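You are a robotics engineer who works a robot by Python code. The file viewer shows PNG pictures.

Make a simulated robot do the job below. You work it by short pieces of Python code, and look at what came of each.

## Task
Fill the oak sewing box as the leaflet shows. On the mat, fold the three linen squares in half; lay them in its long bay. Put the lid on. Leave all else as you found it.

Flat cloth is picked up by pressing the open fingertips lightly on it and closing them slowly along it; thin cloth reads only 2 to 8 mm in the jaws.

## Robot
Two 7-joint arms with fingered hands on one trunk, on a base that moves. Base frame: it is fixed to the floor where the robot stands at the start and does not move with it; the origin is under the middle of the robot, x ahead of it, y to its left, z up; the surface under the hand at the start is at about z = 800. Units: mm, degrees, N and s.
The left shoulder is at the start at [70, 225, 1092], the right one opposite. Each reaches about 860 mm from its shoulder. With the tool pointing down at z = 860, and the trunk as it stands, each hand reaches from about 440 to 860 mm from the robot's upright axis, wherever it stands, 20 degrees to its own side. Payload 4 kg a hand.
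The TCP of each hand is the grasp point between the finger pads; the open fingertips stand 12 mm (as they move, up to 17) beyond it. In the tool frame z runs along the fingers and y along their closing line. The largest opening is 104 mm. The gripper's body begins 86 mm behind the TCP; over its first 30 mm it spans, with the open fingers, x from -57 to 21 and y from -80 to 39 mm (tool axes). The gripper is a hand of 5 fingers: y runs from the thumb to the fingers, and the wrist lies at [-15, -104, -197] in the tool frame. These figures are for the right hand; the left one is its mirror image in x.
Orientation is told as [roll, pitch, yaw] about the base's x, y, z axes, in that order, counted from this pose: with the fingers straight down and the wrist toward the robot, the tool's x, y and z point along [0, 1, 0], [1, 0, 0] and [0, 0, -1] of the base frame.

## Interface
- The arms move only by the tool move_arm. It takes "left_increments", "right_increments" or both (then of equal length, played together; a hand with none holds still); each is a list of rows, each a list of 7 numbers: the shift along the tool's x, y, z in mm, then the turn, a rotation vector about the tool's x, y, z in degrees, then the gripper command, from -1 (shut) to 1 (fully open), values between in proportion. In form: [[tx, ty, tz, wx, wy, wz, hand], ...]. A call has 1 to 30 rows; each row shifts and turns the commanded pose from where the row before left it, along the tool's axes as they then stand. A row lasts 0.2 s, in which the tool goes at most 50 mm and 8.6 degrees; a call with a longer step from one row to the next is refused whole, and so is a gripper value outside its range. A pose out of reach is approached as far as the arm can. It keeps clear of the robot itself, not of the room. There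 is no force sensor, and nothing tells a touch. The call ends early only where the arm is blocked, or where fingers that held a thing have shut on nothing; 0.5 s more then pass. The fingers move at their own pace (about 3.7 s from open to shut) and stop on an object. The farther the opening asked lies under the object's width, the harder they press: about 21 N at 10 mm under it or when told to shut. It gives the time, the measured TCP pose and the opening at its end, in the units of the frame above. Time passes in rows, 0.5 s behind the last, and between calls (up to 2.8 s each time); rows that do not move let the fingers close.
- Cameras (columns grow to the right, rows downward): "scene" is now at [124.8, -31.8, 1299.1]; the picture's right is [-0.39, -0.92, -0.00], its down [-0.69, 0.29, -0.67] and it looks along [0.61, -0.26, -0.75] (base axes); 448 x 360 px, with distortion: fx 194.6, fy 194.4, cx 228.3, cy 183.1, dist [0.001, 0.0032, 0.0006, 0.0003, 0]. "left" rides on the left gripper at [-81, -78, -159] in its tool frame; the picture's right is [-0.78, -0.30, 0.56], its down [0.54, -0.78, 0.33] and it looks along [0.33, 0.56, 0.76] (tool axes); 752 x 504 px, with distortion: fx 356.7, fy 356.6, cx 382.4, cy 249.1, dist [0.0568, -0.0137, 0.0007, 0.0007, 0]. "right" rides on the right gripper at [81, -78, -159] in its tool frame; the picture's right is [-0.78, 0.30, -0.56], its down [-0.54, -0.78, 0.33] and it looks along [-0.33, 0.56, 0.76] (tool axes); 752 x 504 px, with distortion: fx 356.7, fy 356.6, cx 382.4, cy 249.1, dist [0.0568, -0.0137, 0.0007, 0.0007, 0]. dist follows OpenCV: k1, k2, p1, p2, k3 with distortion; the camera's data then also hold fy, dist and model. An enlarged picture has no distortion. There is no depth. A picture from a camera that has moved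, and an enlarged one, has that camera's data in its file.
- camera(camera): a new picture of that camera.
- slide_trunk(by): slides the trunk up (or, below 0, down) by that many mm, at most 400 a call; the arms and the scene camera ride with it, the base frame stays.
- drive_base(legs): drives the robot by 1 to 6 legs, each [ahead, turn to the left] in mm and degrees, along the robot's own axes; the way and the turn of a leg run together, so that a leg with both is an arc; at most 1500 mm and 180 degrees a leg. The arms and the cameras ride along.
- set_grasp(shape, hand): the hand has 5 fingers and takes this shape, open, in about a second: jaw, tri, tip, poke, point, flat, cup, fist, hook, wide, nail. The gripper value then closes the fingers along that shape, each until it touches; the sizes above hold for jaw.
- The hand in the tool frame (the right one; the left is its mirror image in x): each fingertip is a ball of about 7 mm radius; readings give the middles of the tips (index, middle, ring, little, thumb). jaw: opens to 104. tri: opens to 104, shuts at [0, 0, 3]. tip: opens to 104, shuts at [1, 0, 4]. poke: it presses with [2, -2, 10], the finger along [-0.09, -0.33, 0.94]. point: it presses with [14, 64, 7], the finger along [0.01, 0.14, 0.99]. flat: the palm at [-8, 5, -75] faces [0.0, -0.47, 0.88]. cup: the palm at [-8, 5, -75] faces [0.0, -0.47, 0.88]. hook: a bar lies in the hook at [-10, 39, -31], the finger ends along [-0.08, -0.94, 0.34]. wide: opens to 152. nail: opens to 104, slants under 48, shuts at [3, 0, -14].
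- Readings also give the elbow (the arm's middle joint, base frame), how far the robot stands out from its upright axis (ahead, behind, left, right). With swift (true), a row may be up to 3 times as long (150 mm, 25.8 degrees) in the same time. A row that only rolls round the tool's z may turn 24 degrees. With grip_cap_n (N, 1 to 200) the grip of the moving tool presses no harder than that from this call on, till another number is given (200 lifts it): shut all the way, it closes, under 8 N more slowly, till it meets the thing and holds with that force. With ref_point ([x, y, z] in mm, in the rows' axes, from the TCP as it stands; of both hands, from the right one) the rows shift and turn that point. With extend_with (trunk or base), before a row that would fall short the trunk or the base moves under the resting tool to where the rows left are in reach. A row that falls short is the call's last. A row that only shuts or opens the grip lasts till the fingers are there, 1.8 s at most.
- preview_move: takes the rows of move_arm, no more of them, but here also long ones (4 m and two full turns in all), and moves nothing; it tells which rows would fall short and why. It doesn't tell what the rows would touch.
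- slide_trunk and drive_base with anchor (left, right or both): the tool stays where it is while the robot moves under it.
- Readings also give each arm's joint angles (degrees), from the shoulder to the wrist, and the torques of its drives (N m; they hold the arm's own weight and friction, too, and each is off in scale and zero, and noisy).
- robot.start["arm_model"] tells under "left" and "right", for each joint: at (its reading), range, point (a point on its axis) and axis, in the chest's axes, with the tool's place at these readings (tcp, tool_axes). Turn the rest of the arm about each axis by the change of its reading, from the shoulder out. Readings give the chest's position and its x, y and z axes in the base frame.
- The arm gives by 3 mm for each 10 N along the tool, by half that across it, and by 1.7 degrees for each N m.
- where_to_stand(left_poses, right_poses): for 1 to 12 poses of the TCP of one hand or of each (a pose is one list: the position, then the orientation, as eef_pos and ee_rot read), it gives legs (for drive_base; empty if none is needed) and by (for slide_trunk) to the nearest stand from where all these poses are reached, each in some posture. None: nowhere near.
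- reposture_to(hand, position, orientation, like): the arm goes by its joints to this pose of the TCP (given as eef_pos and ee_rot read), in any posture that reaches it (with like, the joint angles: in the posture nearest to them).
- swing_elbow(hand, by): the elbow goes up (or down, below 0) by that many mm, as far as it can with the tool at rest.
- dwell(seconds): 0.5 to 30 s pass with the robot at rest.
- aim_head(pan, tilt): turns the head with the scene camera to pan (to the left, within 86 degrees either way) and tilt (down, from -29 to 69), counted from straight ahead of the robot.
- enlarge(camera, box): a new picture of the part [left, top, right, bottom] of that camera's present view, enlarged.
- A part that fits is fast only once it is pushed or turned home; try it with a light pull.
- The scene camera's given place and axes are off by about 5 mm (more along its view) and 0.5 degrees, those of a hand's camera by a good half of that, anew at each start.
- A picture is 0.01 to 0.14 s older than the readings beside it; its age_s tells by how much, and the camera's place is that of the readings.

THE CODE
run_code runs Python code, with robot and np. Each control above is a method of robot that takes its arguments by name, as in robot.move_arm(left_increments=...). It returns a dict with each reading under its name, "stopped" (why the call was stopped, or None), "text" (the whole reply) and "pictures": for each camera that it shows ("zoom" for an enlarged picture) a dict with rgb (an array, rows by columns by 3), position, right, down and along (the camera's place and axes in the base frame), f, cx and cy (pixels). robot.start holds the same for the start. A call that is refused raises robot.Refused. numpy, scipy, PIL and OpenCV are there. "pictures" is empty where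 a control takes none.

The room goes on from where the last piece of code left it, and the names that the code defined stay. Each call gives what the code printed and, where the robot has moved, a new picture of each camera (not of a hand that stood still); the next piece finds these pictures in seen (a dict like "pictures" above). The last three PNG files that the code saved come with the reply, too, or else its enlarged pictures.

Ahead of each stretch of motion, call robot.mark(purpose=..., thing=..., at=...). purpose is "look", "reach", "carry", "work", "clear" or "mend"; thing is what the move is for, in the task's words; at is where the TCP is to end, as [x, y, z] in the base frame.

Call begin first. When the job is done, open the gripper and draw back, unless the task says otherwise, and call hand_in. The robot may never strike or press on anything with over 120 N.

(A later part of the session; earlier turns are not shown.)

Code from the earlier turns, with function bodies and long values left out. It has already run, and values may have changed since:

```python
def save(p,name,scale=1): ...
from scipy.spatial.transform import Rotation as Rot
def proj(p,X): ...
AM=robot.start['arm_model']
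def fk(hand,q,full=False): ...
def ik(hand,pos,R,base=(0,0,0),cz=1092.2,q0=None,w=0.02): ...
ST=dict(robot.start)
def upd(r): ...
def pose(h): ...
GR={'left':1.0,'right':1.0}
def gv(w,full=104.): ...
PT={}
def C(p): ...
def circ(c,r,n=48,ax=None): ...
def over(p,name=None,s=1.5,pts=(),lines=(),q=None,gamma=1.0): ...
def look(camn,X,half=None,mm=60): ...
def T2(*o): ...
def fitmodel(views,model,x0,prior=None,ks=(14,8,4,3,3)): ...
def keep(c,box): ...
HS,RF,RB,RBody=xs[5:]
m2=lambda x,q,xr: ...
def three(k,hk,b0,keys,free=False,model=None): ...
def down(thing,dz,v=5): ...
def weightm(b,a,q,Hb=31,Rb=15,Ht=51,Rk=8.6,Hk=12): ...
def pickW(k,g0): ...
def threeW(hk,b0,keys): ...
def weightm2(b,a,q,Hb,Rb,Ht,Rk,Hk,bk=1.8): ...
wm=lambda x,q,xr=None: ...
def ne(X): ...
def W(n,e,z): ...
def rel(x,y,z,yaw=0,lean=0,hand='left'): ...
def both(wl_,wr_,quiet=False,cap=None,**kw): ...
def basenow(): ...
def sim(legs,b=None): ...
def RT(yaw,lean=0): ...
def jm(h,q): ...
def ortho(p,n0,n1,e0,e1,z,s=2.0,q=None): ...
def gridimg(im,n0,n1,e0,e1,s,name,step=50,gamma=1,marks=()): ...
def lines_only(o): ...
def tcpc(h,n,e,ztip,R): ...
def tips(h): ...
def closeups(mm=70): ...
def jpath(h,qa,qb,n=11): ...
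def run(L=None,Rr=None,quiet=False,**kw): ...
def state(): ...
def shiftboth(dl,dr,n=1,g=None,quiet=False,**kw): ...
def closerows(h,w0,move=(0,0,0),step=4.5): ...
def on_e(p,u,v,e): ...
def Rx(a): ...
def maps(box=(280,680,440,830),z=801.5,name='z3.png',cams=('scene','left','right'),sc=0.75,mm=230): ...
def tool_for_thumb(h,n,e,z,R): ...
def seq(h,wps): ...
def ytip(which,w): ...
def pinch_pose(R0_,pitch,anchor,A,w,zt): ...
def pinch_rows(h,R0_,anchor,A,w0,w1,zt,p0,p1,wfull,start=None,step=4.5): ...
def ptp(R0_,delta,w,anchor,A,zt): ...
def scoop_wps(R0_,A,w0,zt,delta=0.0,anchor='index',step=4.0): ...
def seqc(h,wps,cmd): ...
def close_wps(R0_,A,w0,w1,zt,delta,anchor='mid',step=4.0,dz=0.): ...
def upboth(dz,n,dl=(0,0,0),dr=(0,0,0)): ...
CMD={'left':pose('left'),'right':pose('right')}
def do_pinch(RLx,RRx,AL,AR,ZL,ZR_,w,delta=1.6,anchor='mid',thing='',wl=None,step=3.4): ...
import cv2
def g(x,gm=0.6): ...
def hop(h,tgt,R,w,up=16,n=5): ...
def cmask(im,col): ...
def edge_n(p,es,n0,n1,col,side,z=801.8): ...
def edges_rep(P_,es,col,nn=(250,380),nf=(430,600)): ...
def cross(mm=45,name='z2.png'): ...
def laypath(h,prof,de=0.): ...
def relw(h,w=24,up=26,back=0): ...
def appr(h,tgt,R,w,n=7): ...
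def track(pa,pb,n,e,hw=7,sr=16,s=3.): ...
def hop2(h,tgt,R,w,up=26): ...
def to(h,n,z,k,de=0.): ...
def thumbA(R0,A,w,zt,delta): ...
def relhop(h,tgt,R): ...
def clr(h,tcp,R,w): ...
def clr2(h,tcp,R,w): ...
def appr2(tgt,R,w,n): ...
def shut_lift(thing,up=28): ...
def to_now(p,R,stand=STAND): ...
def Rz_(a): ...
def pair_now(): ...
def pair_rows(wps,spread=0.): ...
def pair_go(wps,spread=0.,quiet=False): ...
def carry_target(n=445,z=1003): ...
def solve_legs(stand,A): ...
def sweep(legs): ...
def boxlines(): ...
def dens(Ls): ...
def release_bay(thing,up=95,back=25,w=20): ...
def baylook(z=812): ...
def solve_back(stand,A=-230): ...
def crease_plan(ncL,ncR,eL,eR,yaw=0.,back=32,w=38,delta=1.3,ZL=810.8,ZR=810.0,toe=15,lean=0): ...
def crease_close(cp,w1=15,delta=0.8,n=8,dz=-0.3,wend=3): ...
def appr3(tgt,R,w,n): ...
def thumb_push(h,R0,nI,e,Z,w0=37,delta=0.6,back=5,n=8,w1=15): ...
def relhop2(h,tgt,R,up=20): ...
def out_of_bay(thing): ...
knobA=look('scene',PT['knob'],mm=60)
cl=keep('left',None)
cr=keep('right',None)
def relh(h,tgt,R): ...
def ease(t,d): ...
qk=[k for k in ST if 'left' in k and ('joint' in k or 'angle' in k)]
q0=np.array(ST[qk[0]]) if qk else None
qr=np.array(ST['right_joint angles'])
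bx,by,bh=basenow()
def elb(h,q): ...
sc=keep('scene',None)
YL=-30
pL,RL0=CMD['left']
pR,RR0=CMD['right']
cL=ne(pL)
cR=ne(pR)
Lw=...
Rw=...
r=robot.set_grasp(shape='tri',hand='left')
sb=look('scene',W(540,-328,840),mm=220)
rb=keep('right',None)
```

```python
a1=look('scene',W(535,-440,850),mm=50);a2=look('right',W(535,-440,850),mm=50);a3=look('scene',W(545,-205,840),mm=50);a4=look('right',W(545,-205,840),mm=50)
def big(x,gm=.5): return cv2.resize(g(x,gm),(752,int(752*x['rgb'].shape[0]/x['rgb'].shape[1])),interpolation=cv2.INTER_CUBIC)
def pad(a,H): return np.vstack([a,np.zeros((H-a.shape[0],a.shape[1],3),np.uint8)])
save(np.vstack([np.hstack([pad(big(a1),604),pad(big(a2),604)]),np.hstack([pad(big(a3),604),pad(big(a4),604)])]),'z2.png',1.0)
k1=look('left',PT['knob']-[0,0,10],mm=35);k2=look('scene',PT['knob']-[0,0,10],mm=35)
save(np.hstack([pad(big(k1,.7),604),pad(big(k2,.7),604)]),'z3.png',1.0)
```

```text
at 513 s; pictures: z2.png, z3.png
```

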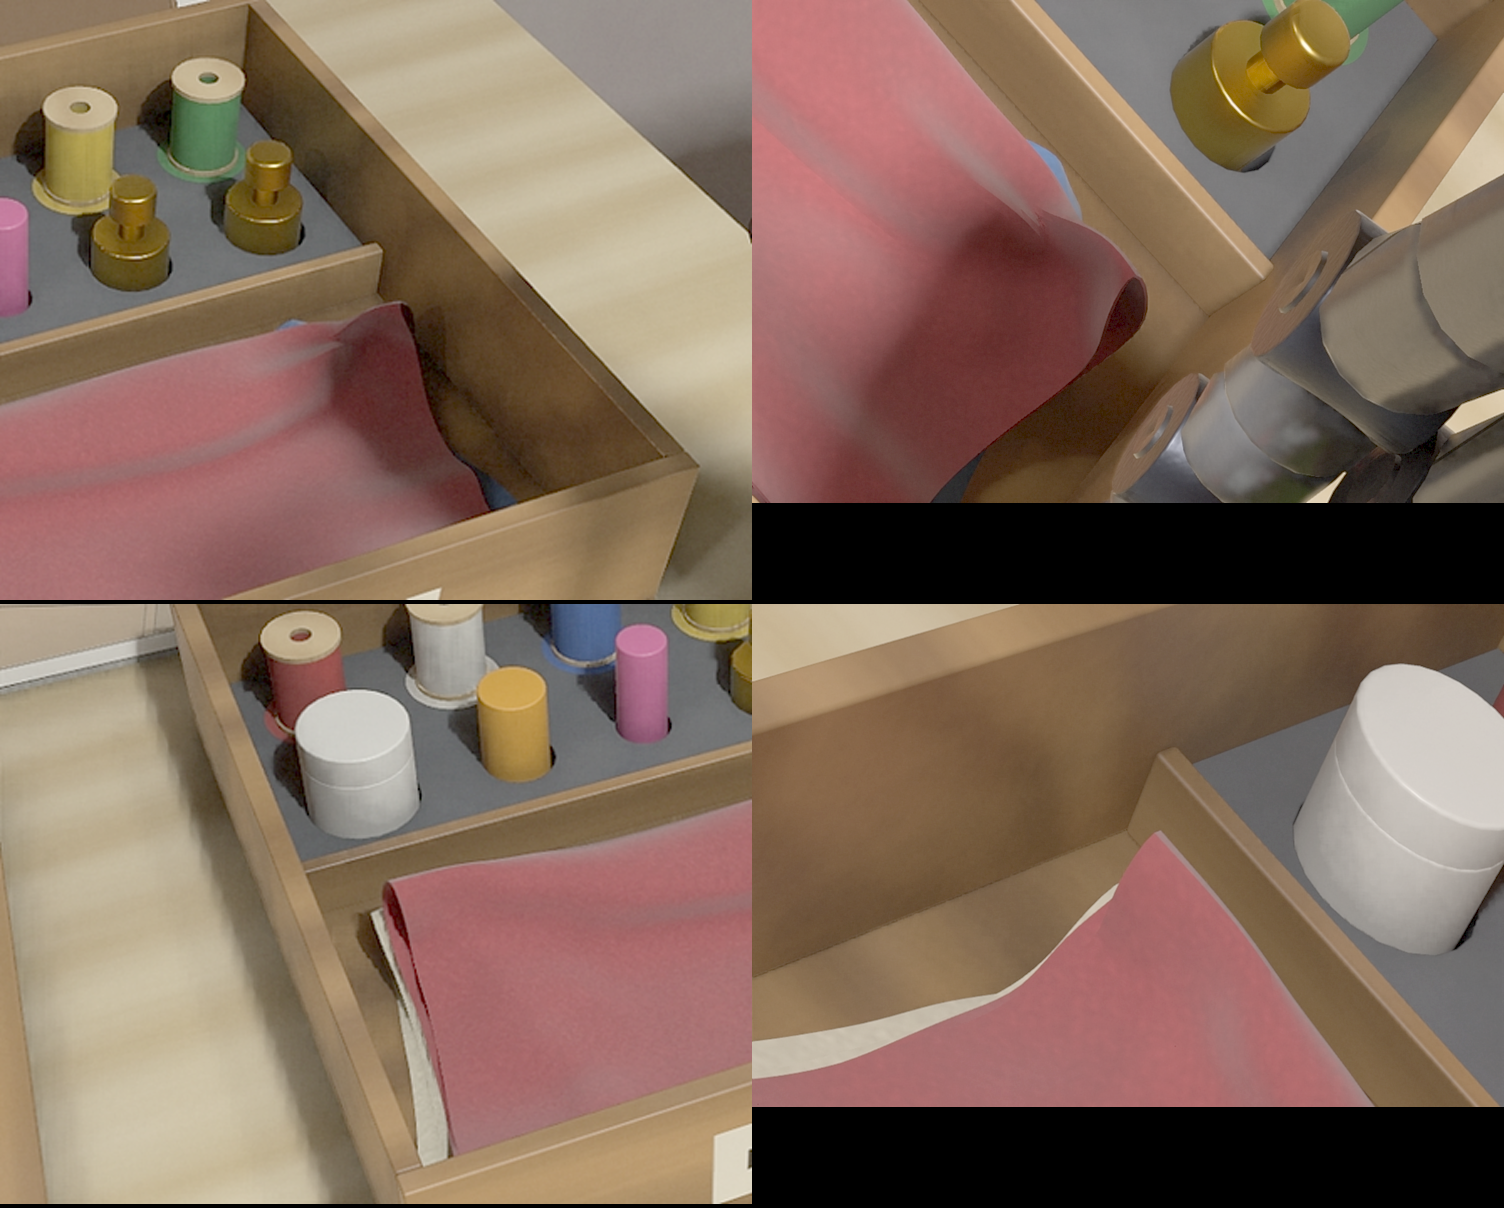

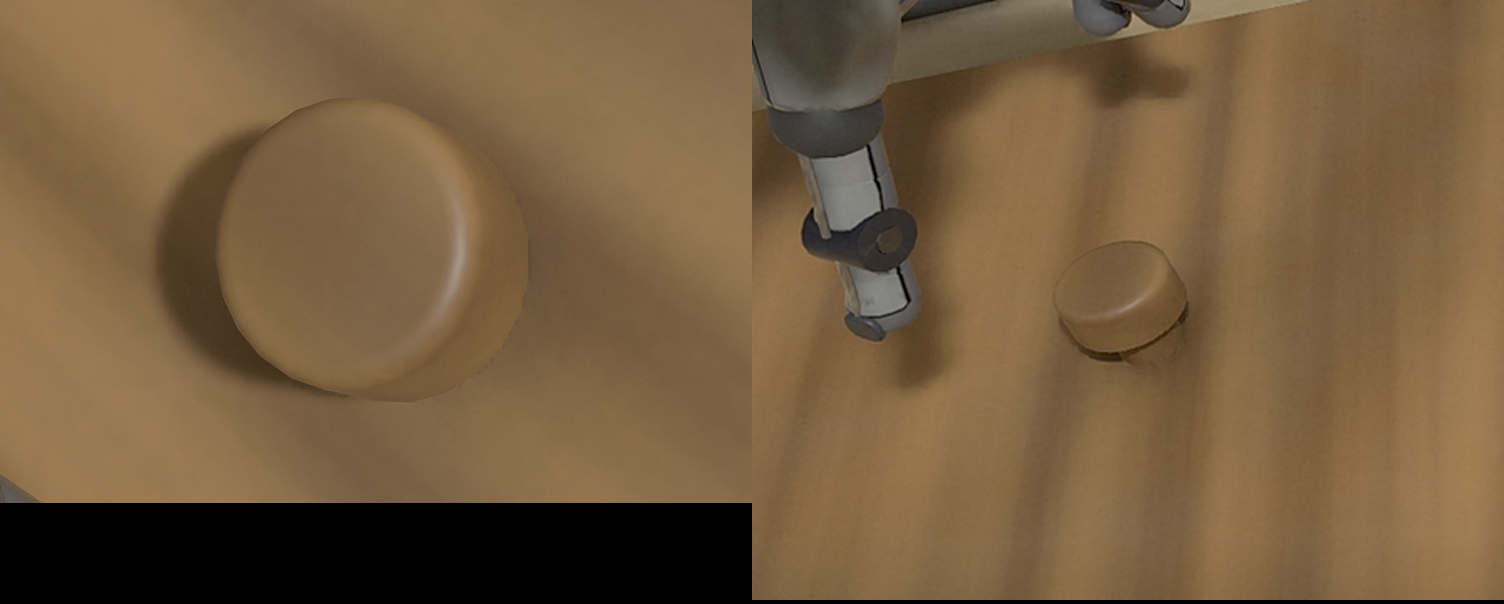

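```python
ss=752/448
X,res=T2((a1,ss,401,302),(a2,1,1136-752,278));print('right crease end',ne(X),res)
X,res=T2((a3,ss,390,882-604),(a4,1,1158-752,832-604));print('left crease end',ne(X),res)
# knob: top disc and lower rim
def knobover(p,s,c,r,zt,zb,rn=7):
    return over(p,None,s,lines=[circ([c[0],c[1],zt],r-1.5,60),circ([c[0],c[1],zt-1.5],r,60),circ([c[0],c[1],zb],r,60),circ([c[0],c[1],811.8],rn,40)],gamma=.7)
X,res=T2((k1,1,343,243),(k2,ss,1112-752,281),(knobA,2,1355-896,357));print('knob top',ne(X),res)
save(np.hstack([pad(knobover(k1,1,X,13,X[2],X[2]-13),720),pad(knobover(k2,ss,X,13,X[2],X[2]-13),720),pad(knobover(knobA,1.6,X,13,X[2],X[2]-13),720)]),'z3.png',0.9)
KN=X
```

```text
right crease end [ 525.5 -443.7  855.8] [0.1, 0.1]
left crease end [ 542.7 -210.   851.5] [0.5, 0.5]
knob top [567.2  66.  842. ] [0.3, 0.3, 0.1]
at 513 s; pictures: z3.png
```

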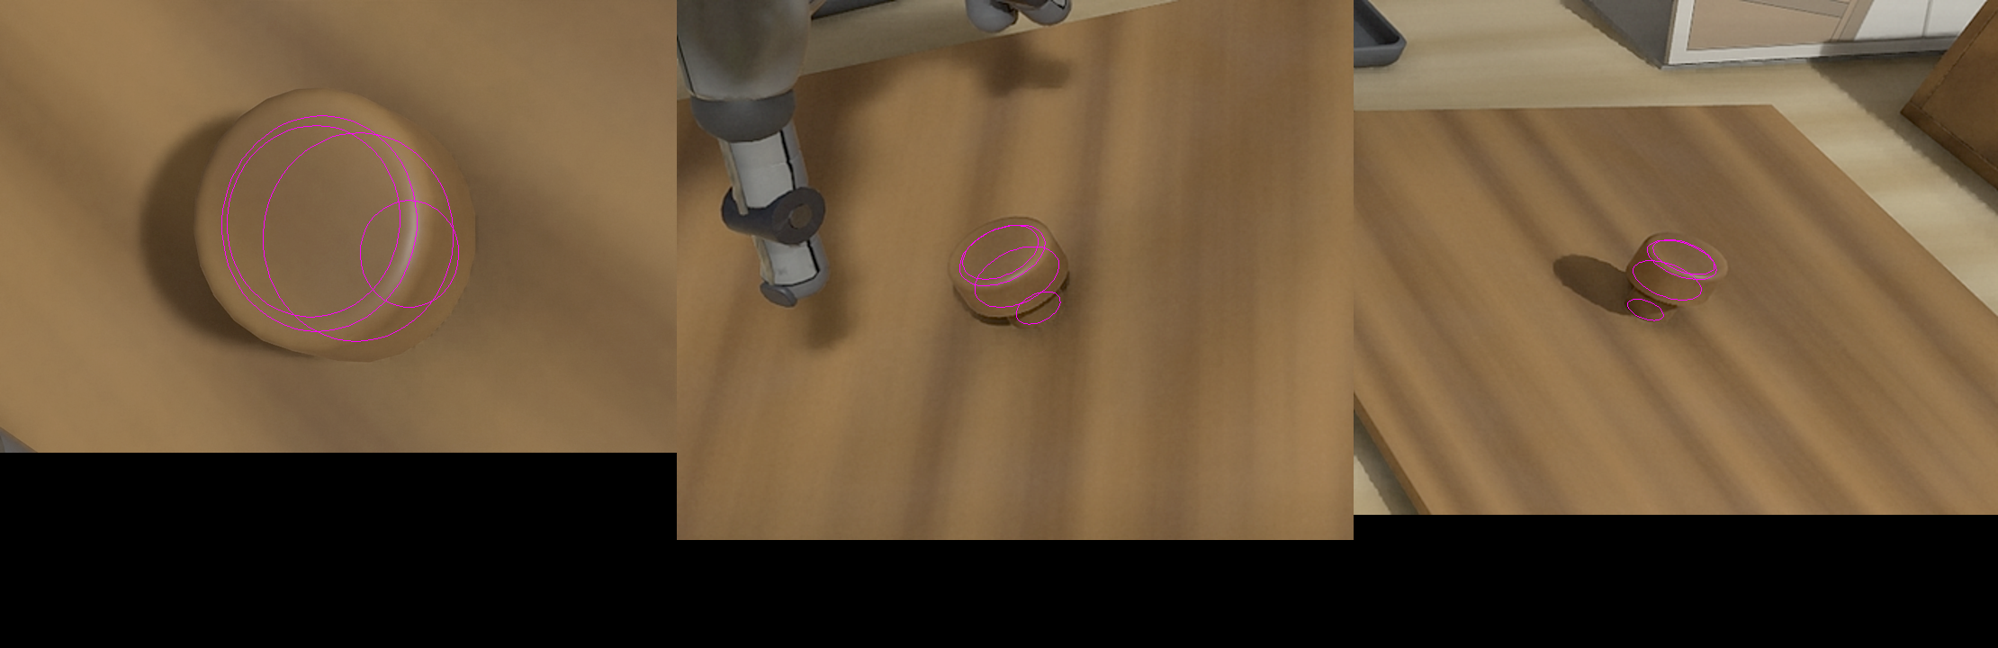

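```python
save(np.hstack([pad(knobover(k1,1,KN,16,842,828,9.5),720),pad(knobover(k2,ss,KN,16,842,828,9.5),720),pad(knobover(knobA,1.6,KN,16,842,828,9.5),720)]),'z3.png',0.9)
e1=look('right',W(410,-75,806),mm=40);e2=look('scene',W(408,-70,806),mm=60);e3=look('scene',W(426,225,806),mm=60);e4=look('left',W(709,-96,806),mm=40)
save(np.vstack([np.hstack([pad(big(e1,.55),604),pad(big(e2,.55),604)]),np.hstack([pad(big(e3,.55),604),pad(big(e4,.55),604)])]),'z2.png',1.0)
```

```text
at 513 s; pictures: z3.png, z2.png
```

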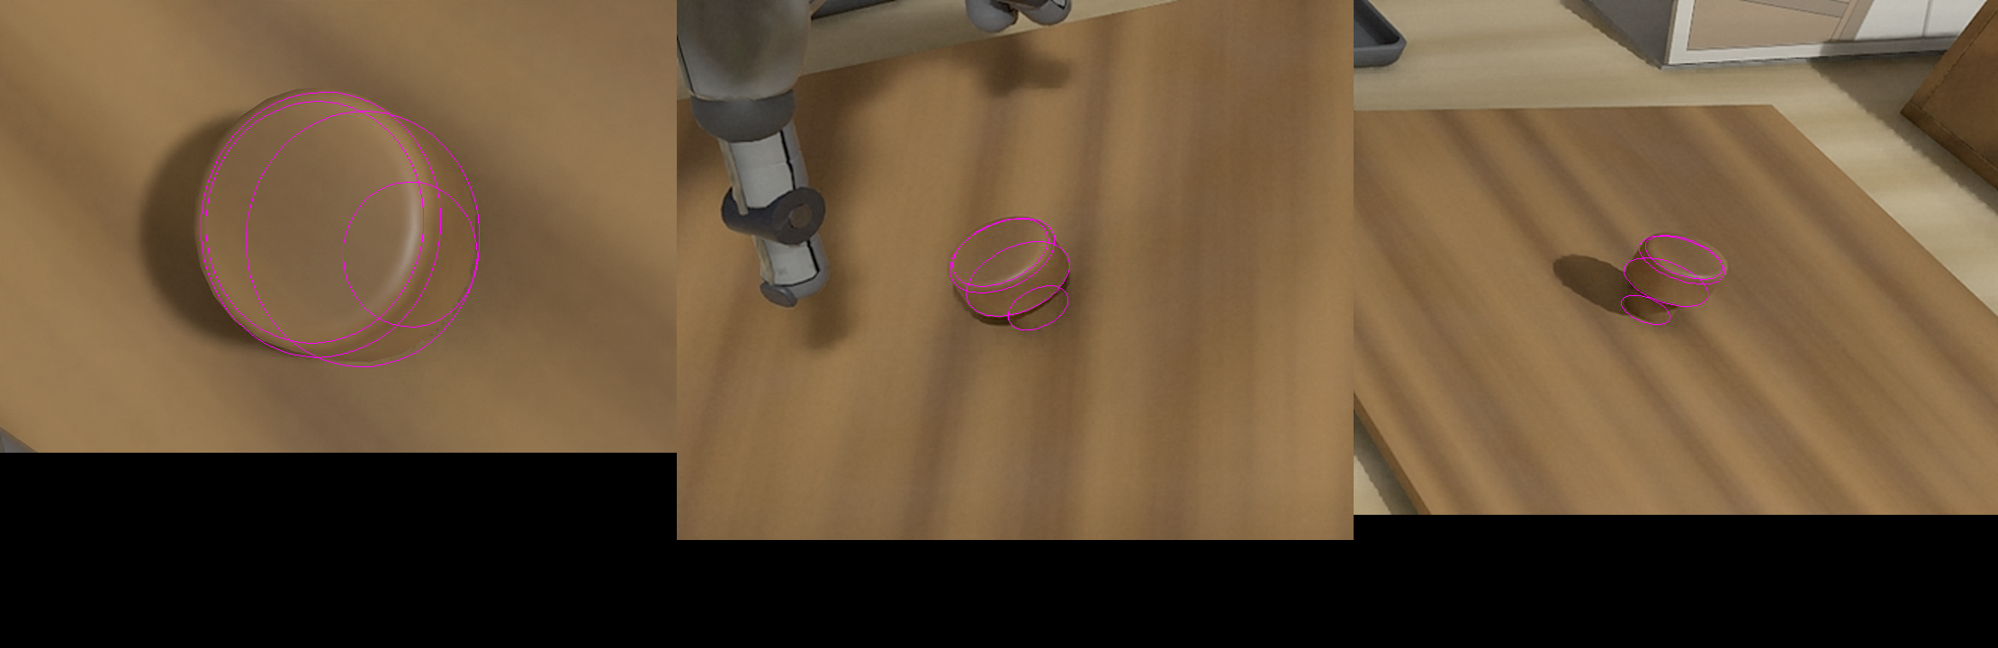

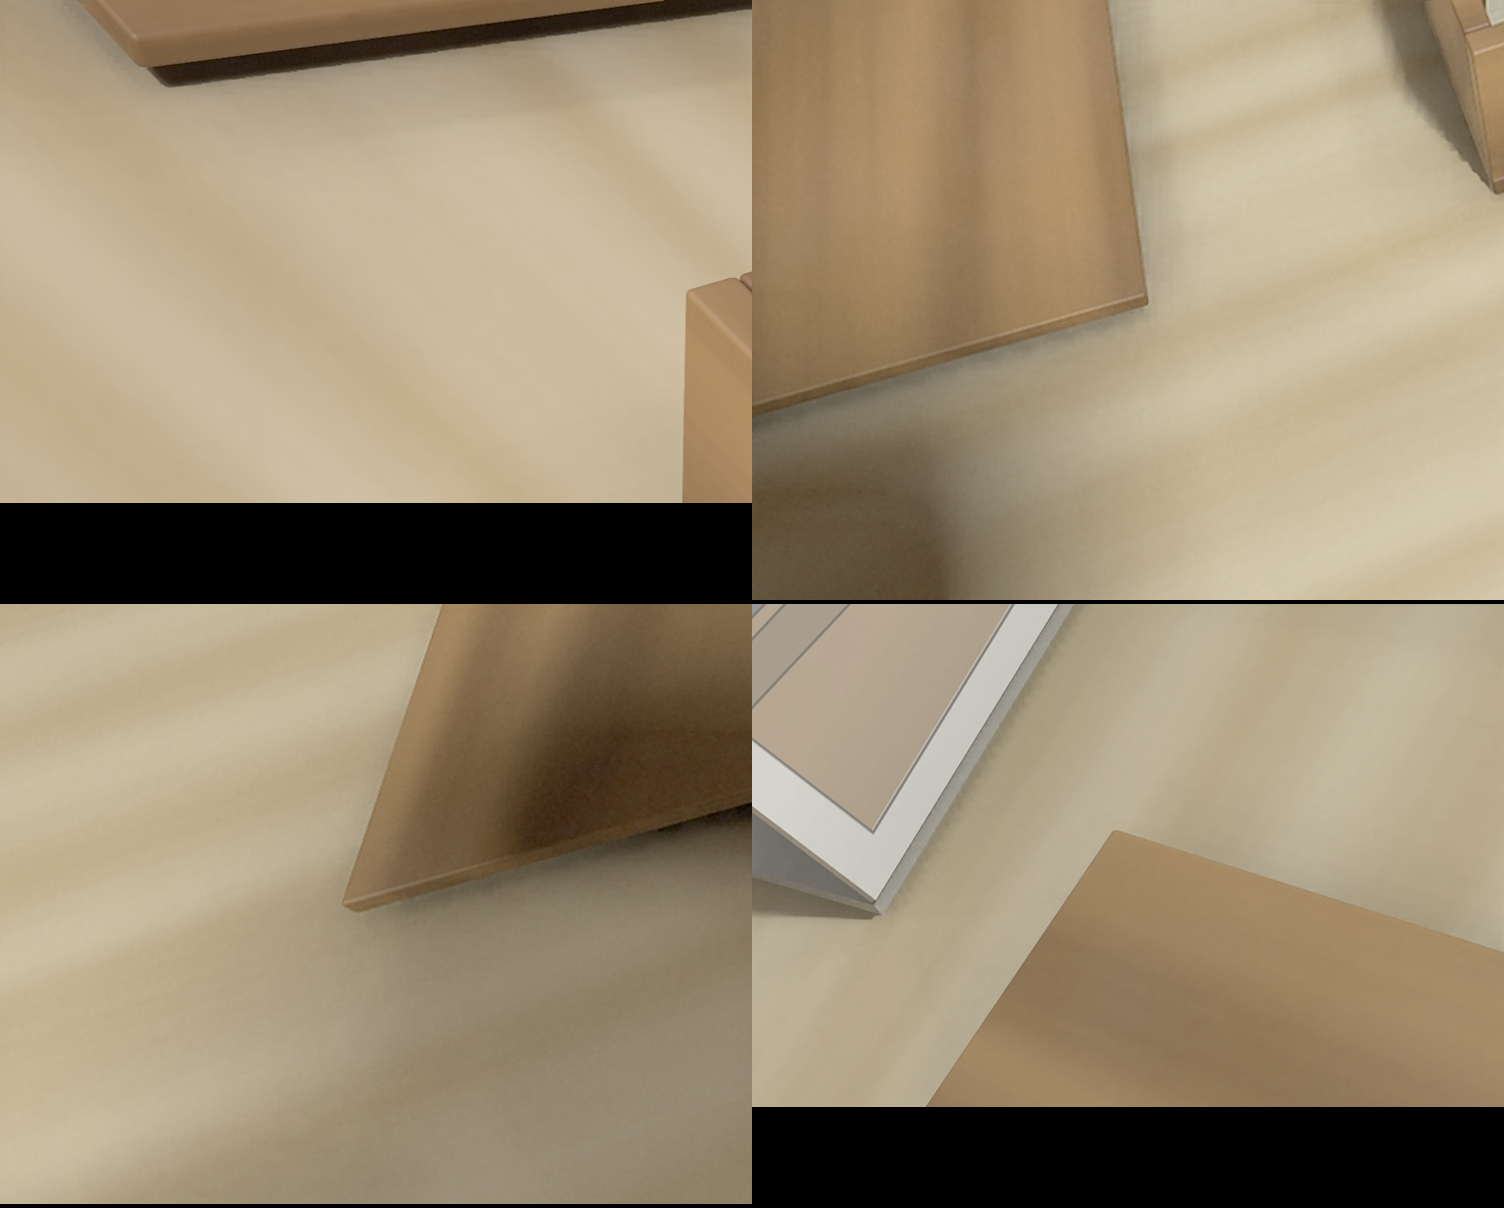

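```python
Rk=RT(YL,0);pk=W(567.2,66.0,836)-Rk@[0,0.3,0]
robot.mark(purpose="reach", thing="lid", at=pk.tolist())
r=run(seqc('left',[(pk+[0,0,30],Rk,2,gv(76)),(pk,Rk,4,gv(50))],CMD['left']),None,grip_cap_n=200);state()
print(ST['left_fingertips'])
k1=look('left',KN-[0,0,7],mm=45);k2=look('scene',KN-[0,0,7],mm=45)
save(np.hstack([pad(big(k1,.6),604),pad(big(k2,.6),604)]),'z3.png',1.0)
```

```text
t 514.8 stopped=None
 left [547.5, 160.9, 835.9] [0.1, -0.1, -20.3] w=52.7 q=[77.2, 81.3, -86.6, 116.8, 62.1, -51.2, 37.7] elbow=[237.0, 430.0, 1075.0]
 right [392.4, -380.8, 1000.1] [0.2, -0.1, 24.6] w=48.6 q=[92.1, 66.0, -71.2, 120.8, 89.9, -72.0, 19.3] elbow=[77.0, -628.0, 1101.0]
 base [-22.4, -71.6, -13.0] chest [-21.2, -73.0, 1089.3]
left tips [[591.2, 42.4, 832.3], [537.1, 83.3, 833.3]] w 52.7 tq [8.88, 1.54, 6.83, -1.06]
right tips [[353.3, -432.6, 996.6], [290.4, -450.6, 997.0]] w 48.6 tq [11.04, -0.06, 4.1, -1.06]
[[-8.6, 33.1, 3.6], [8.0, 31.2, 4.2], [24.6, -7.3, -55.7], [36.4, -8.3, -62.2], [-0.2, -34.2, 2.5]]
at 515 s; pictures: scene, left, z3.png
```

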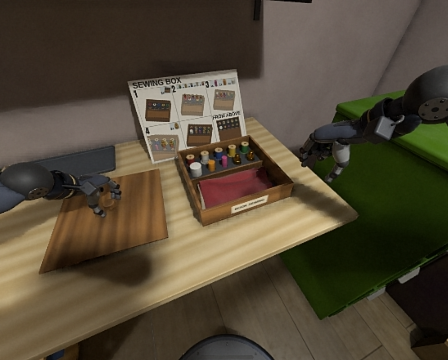

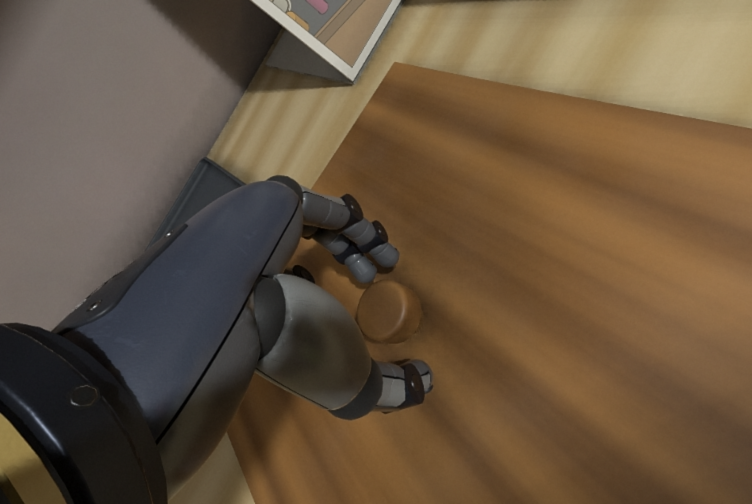

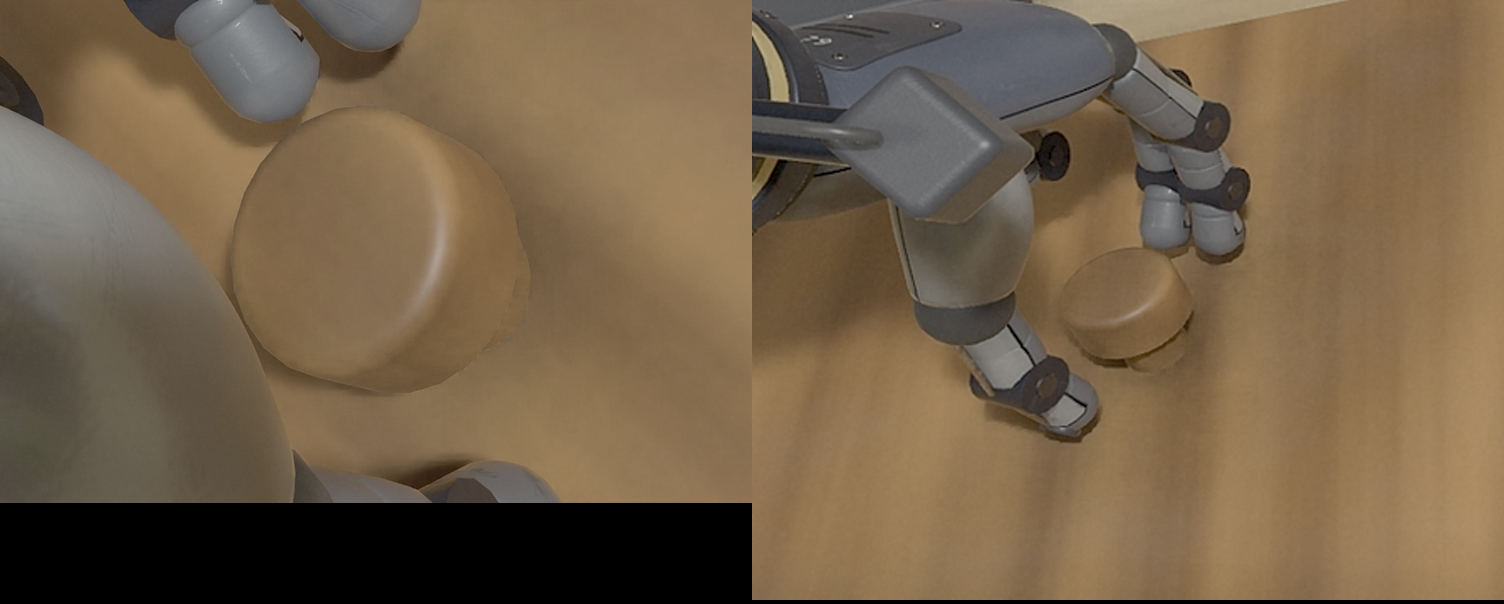

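```python
ref_l=keep('left',None);ref_s=look('scene',W(560,66,812),mm=260)
robot.mark(purpose="reach", thing="lid", at=pk.tolist())
r=run(seqc('left',[(pk,Rk,3,gv(32)),(pk,Rk,1,-1),(pk,Rk,1,-1)],CMD['left']),None);state();print(ST['left_fingertips'])
robot.mark(purpose="carry", thing="lid", at=W(558,-328,900).tolist())
r=run(seqc('left',[(pk+[0,0,6],Rk,2),(pk+[0,0,40],Rk,3)],CMD['left']),None);state();print(ST['left_fingertips'],ST['left_joint torques'])
up_l=keep('left',None);up_s=look('scene',W(560,66,852),mm=260)
k1=look('left',KN+[0,0,33],mm=45);e1=look('right',W(450,-75,846),mm=90)
save(np.vstack([np.hstack([pad(big(k1,.6),504),pad(big(e1,.6),504)]),np.hstack([pad(big(ref_s,.6),604),pad(big(up_s,.6),604)])]),'z3.png',1.0)
```

```text
t 516.9 stopped=None
 left [547.2, 160.8, 836.0] [0.1, -0.2, -20.3] w=26.2 q=[77.2, 81.3, -86.6, 116.9, 62.1, -51.1, 37.7] elbow=[237.0, 430.0, 1075.0]
 right [392.2, -380.8, 1000.2] [0.2, -0.1, 24.6] w=48.6 q=[92.1, 66.0, -71.2, 120.8, 89.9, -72.0, 19.3] elbow=[77.0, -628.0, 1101.0]
 base [-22.4, -71.6, -13.0] chest [-21.4, -73.0, 1089.3]
left tips [[579.8, 49.2, 832.5], [550.8, 75.6, 833.9]] w 26.2 tq [9.52, 1.66, 7.18, -2.01]
right tips [[353.1, -432.5, 996.7], [290.2, -450.5, 997.1]] w 48.6 tq [11.31, -0.04, 4.32, -0.75]
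[[-8.1, 20.1, 3.6], [8.9, 20.9, 2.2], [25.1, -5.5, -64.0], [36.7, -5.8, -69.7], [0.2, -18.2, 2.0]]
t 518.3 stopped=None
 left [547.3, 160.9, 875.5] [0.1, -0.1, -20.3] w=25.7 q=[80.5, 82.0, -82.9, 117.8, 67.5, -56.7, 34.8] elbow=[235.0, 431.0, 1081.0]
 right [392.6, -380.8, 1000.1] [0.2, -0.1, 24.6] w=48.6 q=[92.1, 66.0, -71.2, 120.8, 89.9, -72.0, 19.3] elbow=[77.0, -628.0, 1101.0]
 base [-22.3, -71.6, -13.0] chest [-20.9, -73.0, 1089.3]
left tips [[580.0, 49.3, 871.9], [550.9, 75.7, 873.5]] w 25.7 tq [10.69, 1.53, 8.45, -2.31]
right tips [[353.5, -432.6, 996.6], [290.6, -450.6, 997.0]] w 48.6 tq [11.26, -0.21, 4.02, -1.09]
[[-8.1, 20.1, 3.6], [8.9, 20.9, 2.2], [24.9, -3.6, -66.0], [36.6, -5.9, -70.5], [0.2, -18.2, 2.0]] [10.69, 1.53, 8.45, -2.31, -0.53, 0.73, 0.0]
at 518 s; pictures: scene, left, z3.png
```

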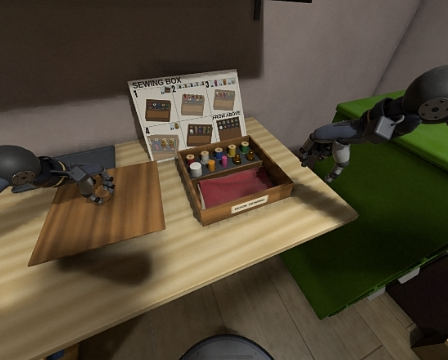

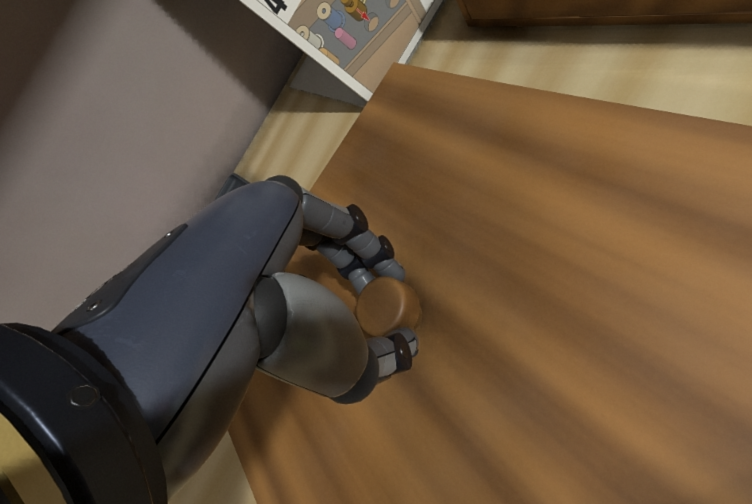

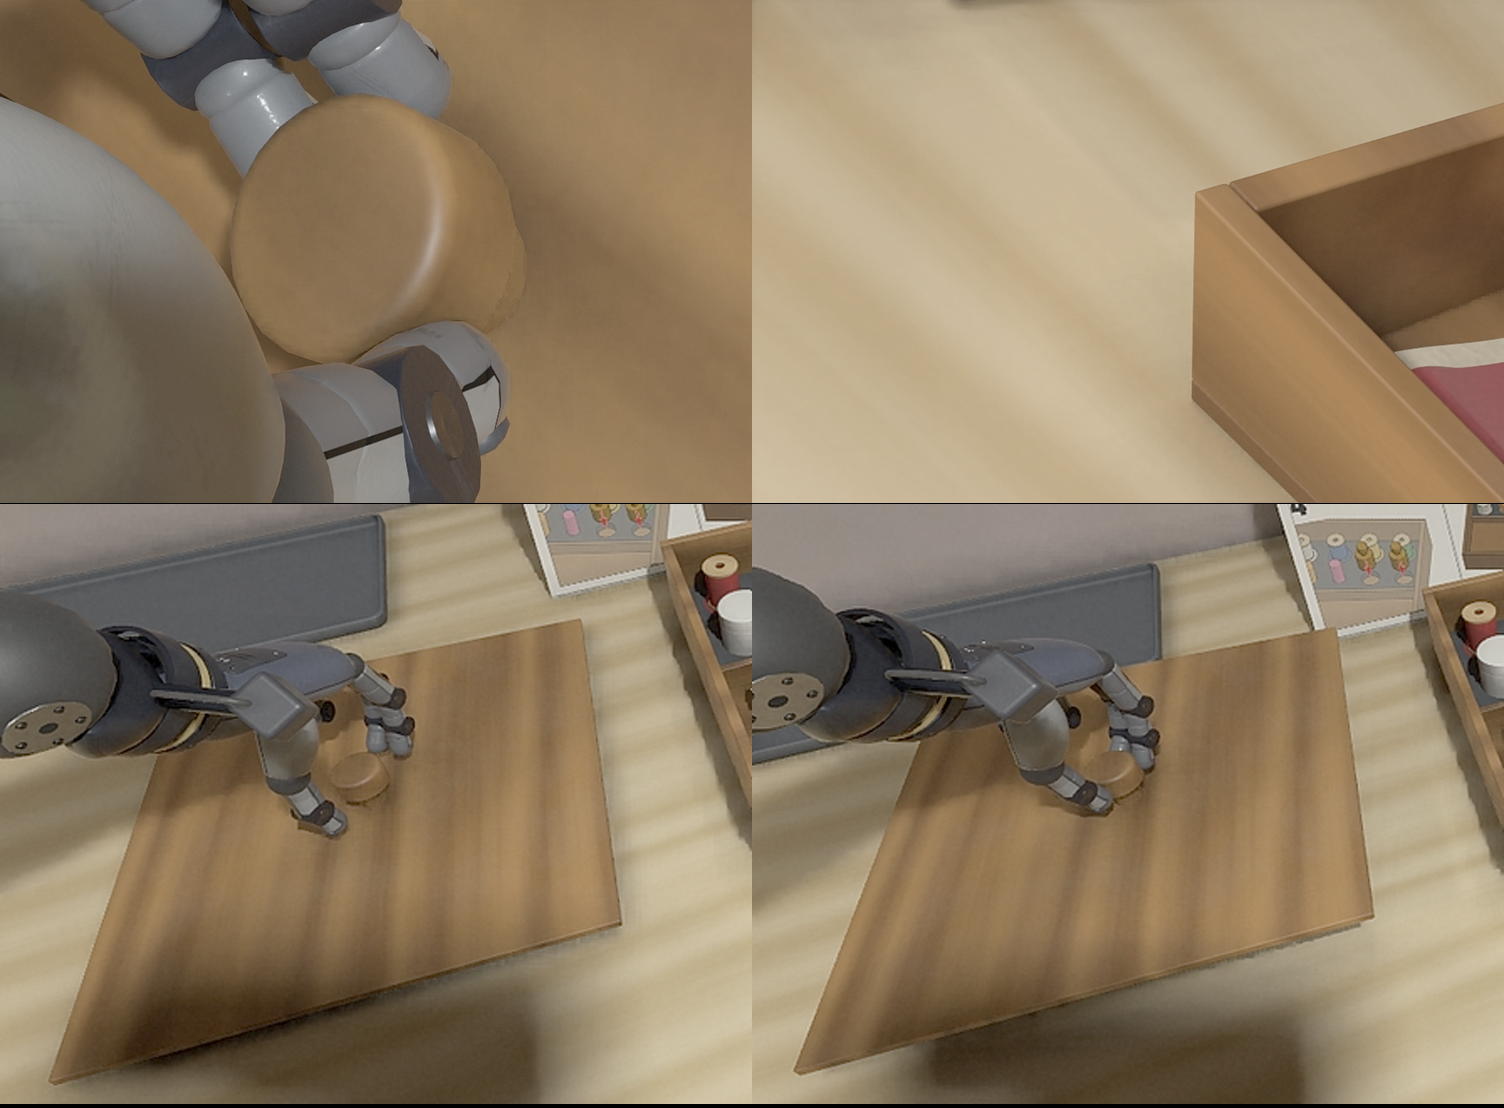

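```python
def lidT(x):
    return W(x[0],x[1],x[2]),Rz_(9.7+x[3])@Rot.from_euler('xy',[x[4],x[5]],degrees=True).as_matrix()
def vis(p,q,Ln,m=4):
    uv=proj(q,Ln);H,W_=p['rgb'].shape[:2]
    return (uv[:,0]>m)&(uv[:,0]<W_-m)&(uv[:,1]>m)&(uv[:,1]<H-m)&((Ln-q['position'])@q['along']>20)
SIDES=dict(far=((1,0),(0,1)),near=((-1,0),(0,1)),left=((0,1),(1,0)),right=((0,-1),(1,0)))
def lidedge(x,q,side,t0=-.95,t1=.95,hs=(152,152.4),th=6,N=50):
    c,R=lidT(x);a,b=map(np.array,SIDES[side]);hs=np.array(hs)
    cl_=R.T@(q['position']-c);z=-th+.3 if cl_[:2]@a>abs(hs@a) else -.3
    return np.array([c+R@np.r_[(a+b*t)*hs,z] for t in np.linspace(t0,t1,N)])
def fitlid(views,x0,prior=None,ks=(8,5,3,3),free=None):
    V=[(p,C(p)) for p,_ in views];sp={id(q):s for (p,q),(_,s) in zip(V,views)}
    def model(x,q,xr): return [lidedge(x,q,*s,hs=(x[6],x[7]) if len(x)>6 else HS,th=x[8] if len(x)>8 else TH) for s in sp[id(q)]]
    return fitmodel(V,model,x0,prior,ks)
HS=(152,152.4);TH=6
LV=[('far',-.95,-.1),('right',-.2,.95),('left',-.75,-.2)]
SV=[('far',-.95,-.15),('right',-.95,.95),('near',-.95,.95),('left',-.95,.1)]
x0=[567.3,66,811.8,-3.9,0,0]
def showlid(p,spec,x,s): 
    q=C(p);return over(p,None,s,lines=[lidedge(x,q,*s_,hs=HS,th=TH) for s_ in spec],gamma=.7)
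xr_,gq=fitlid([(ref_l,LV),(ref_s,SV)],x0+[152,152.4,6],prior=lambda x:[x[4]*30,x[5]*30,(x[8]-6)*.5]);print(xr_.round(2),gq)
save(np.hstack([pad(showlid(ref_l,LV,xr_,1.3),720),pad(showlid(ref_s,SV,xr_,2),720)]),'z3.png',1.0)
```

```text
[567.5  66.1 812.5  -4.    0.   -0.  152.5 152.2   6.5] 0.9829351535836177
at 518 s; pictures: z3.png
```

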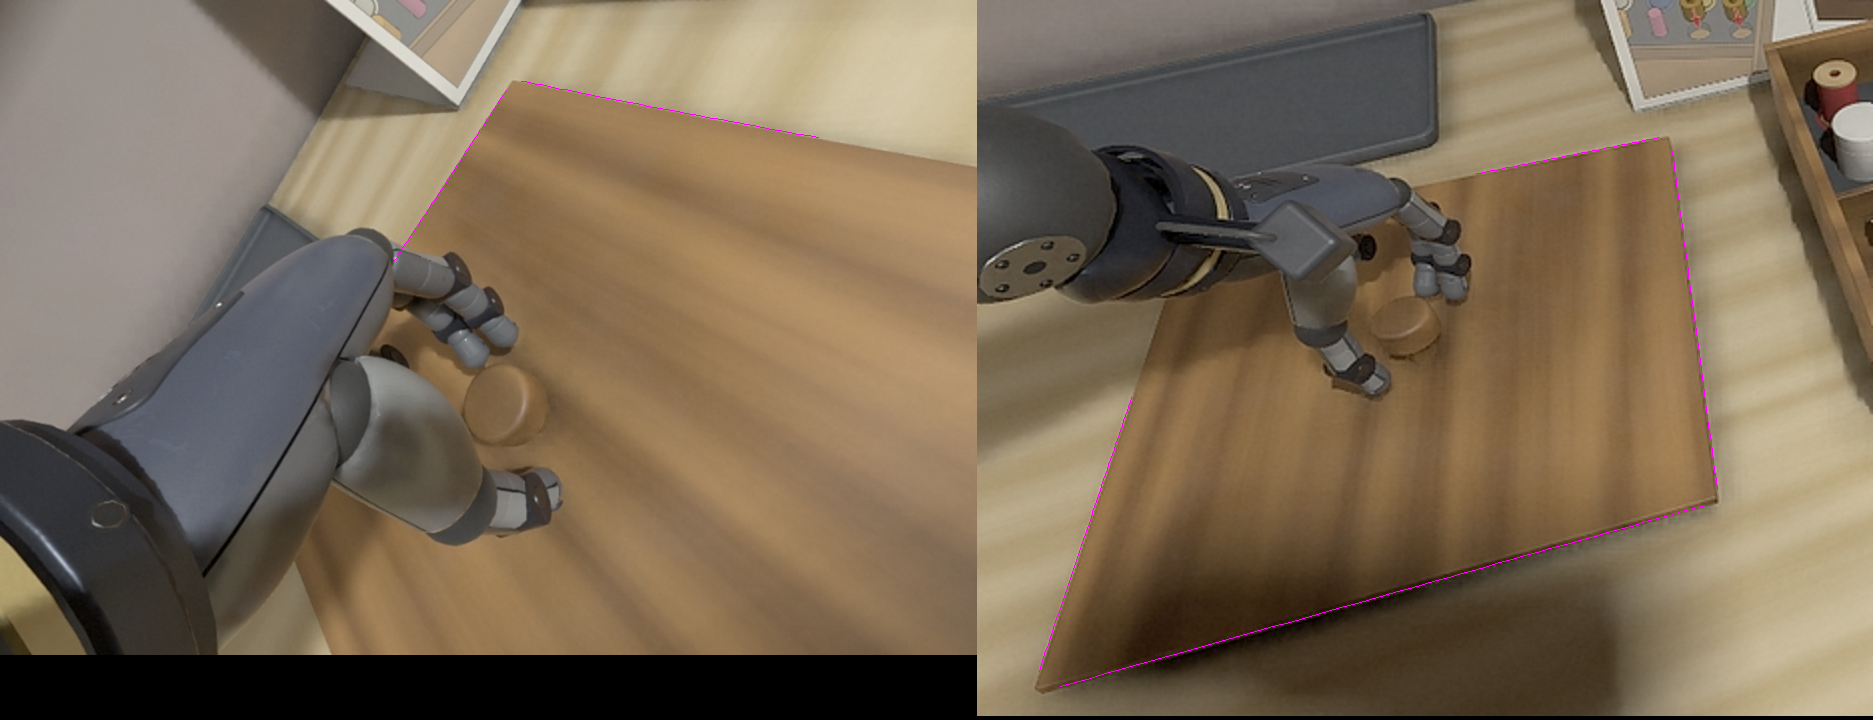

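```python
np.set_printoptions(precision=2,suppress=True)
HS=(152.35,152.35);TH=6.3
LV=[('far',-.95,-.15),('right',-.55,.95),('left',-.72,-.3)]
xa,gq=fitlid([(ref_l,LV),(ref_s,SV)],[567.5,66.1,812.5,-4,0,0]);print('on table',xa,gq)
xb,gq=fitlid([(up_l,LV),(up_s,SV)],[568.5,65.6,852,-4,0,0]);print('lifted',xb,gq)
print('tcp',ne(pose('left')[0]),ne(CMD['left'][0]))
save(np.hstack([pad(showlid(up_l,LV,xb,1.3),720),pad(showlid(up_s,SV,xb,2),720)]),'z3.png',1.0)
# box rim
def boxedge(x,side,kind,t0=-.93,t1=.93,N=50,hs=152.35,wall=7):
    c=W(x[0],x[1],x[2]);R=Rz_(9.7+x[3]);a,b=map(np.array,SIDES[side]);d=hs-(wall if kind=='in' else 0)
    z={'out':-.3,'in':-.3,'foot':800.3-x[2]}[kind]
    return np.array([c+R@np.r_[a*d+b*t*hs,z] for t in np.linspace(t0,t1,N)])
def fitbox(views,x0,prior=None,ks=(6,4,3,2)):
    V=[(p,C(p)) for p,_ in views];sp={id(q):s for (p,q),(_,s) in zip(V,views)}
    return fitmodel(V,lambda x,q,xr:[boxedge(x,*s,wall=x[4]) for s in sp[id(q)]],x0,prior,ks)
BS=[('far','out'),('right','out'),('near','foot'),('left','in',-.9,.9),('near','in',-.9,.9)]
BR=[('far','out',-.9,.6),('left','out',-.93,.6),('near','foot'),('near','in',-.9,.9)]
BL=[('far','out',-.93,.8),('right','out',.3,.93),('near','foot',-.3,.93),('near','in',-.5,.9),('left','out',-.93,-.6)]
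BR2=[('far','out',-.7,.93),('left','out',-.1,.93),('near','foot',-.93,.8),('near','in',-.9,.6),('right','out',-.93,-.6)]
xb0=[558,-328,869.6,0,7]
for nm,V in(('all',[(sb,BS),(rb,BR),(cl,BL),(cr,BR2)]),('left+scene',[(sb,BS),(cl,BL)]),('left',[(cl,BL)]),('right',[(rb,BR),(cr,BR2)]),('scene',[(sb,BS)])):
    x_,gq=fitbox(V,xb0,prior=(lambda x:[(x[2]-869.6)*20,(x[4]-7)*5]) if nm in('left','scene','right') else None);print(nm,x_,gq)
    if nm=='all': XB=x_
def showbox(p,spec,s): return over(p,None,s,lines=[boxedge(XB,*s_,wall=XB[4]) for s_ in spec],gamma=.7)
save(np.vstack([np.hstack([pad(showbox(sb,BS,752/448),604),pad(showbox(rb,BR,1),604)]),np.hstack([showbox(cl,BL,1),showbox(cr,BR2,1)])]),'z2.png',1.2)
```

```text
on table [567.46  66.28 812.34  -3.99  -0.04  -0.11] 0.9861111111111112
lifted [569.69  65.22 851.22  -3.79  -0.07   0.22] 0.9486301369863014
tcp [566.59  66.39 875.5 ] [566.94  66.15 876.  ]
all [ 558.38 -327.4   870.17    0.07    7.72] 0.9954853273137697
left+scene [ 558.54 -327.65  869.7     0.01    7.52] 0.9914893617021276
left [ 558.3  -327.82  869.61   -0.03    7.9 ] 0.9909502262443439
right [ 558.21 -327.39  870.56    0.06    7.95] 0.9904988123515439
scene [ 558.4  -327.43  869.86    0.05    7.38] 0.984
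at 518 s; pictures: z3.png, z2.png
```

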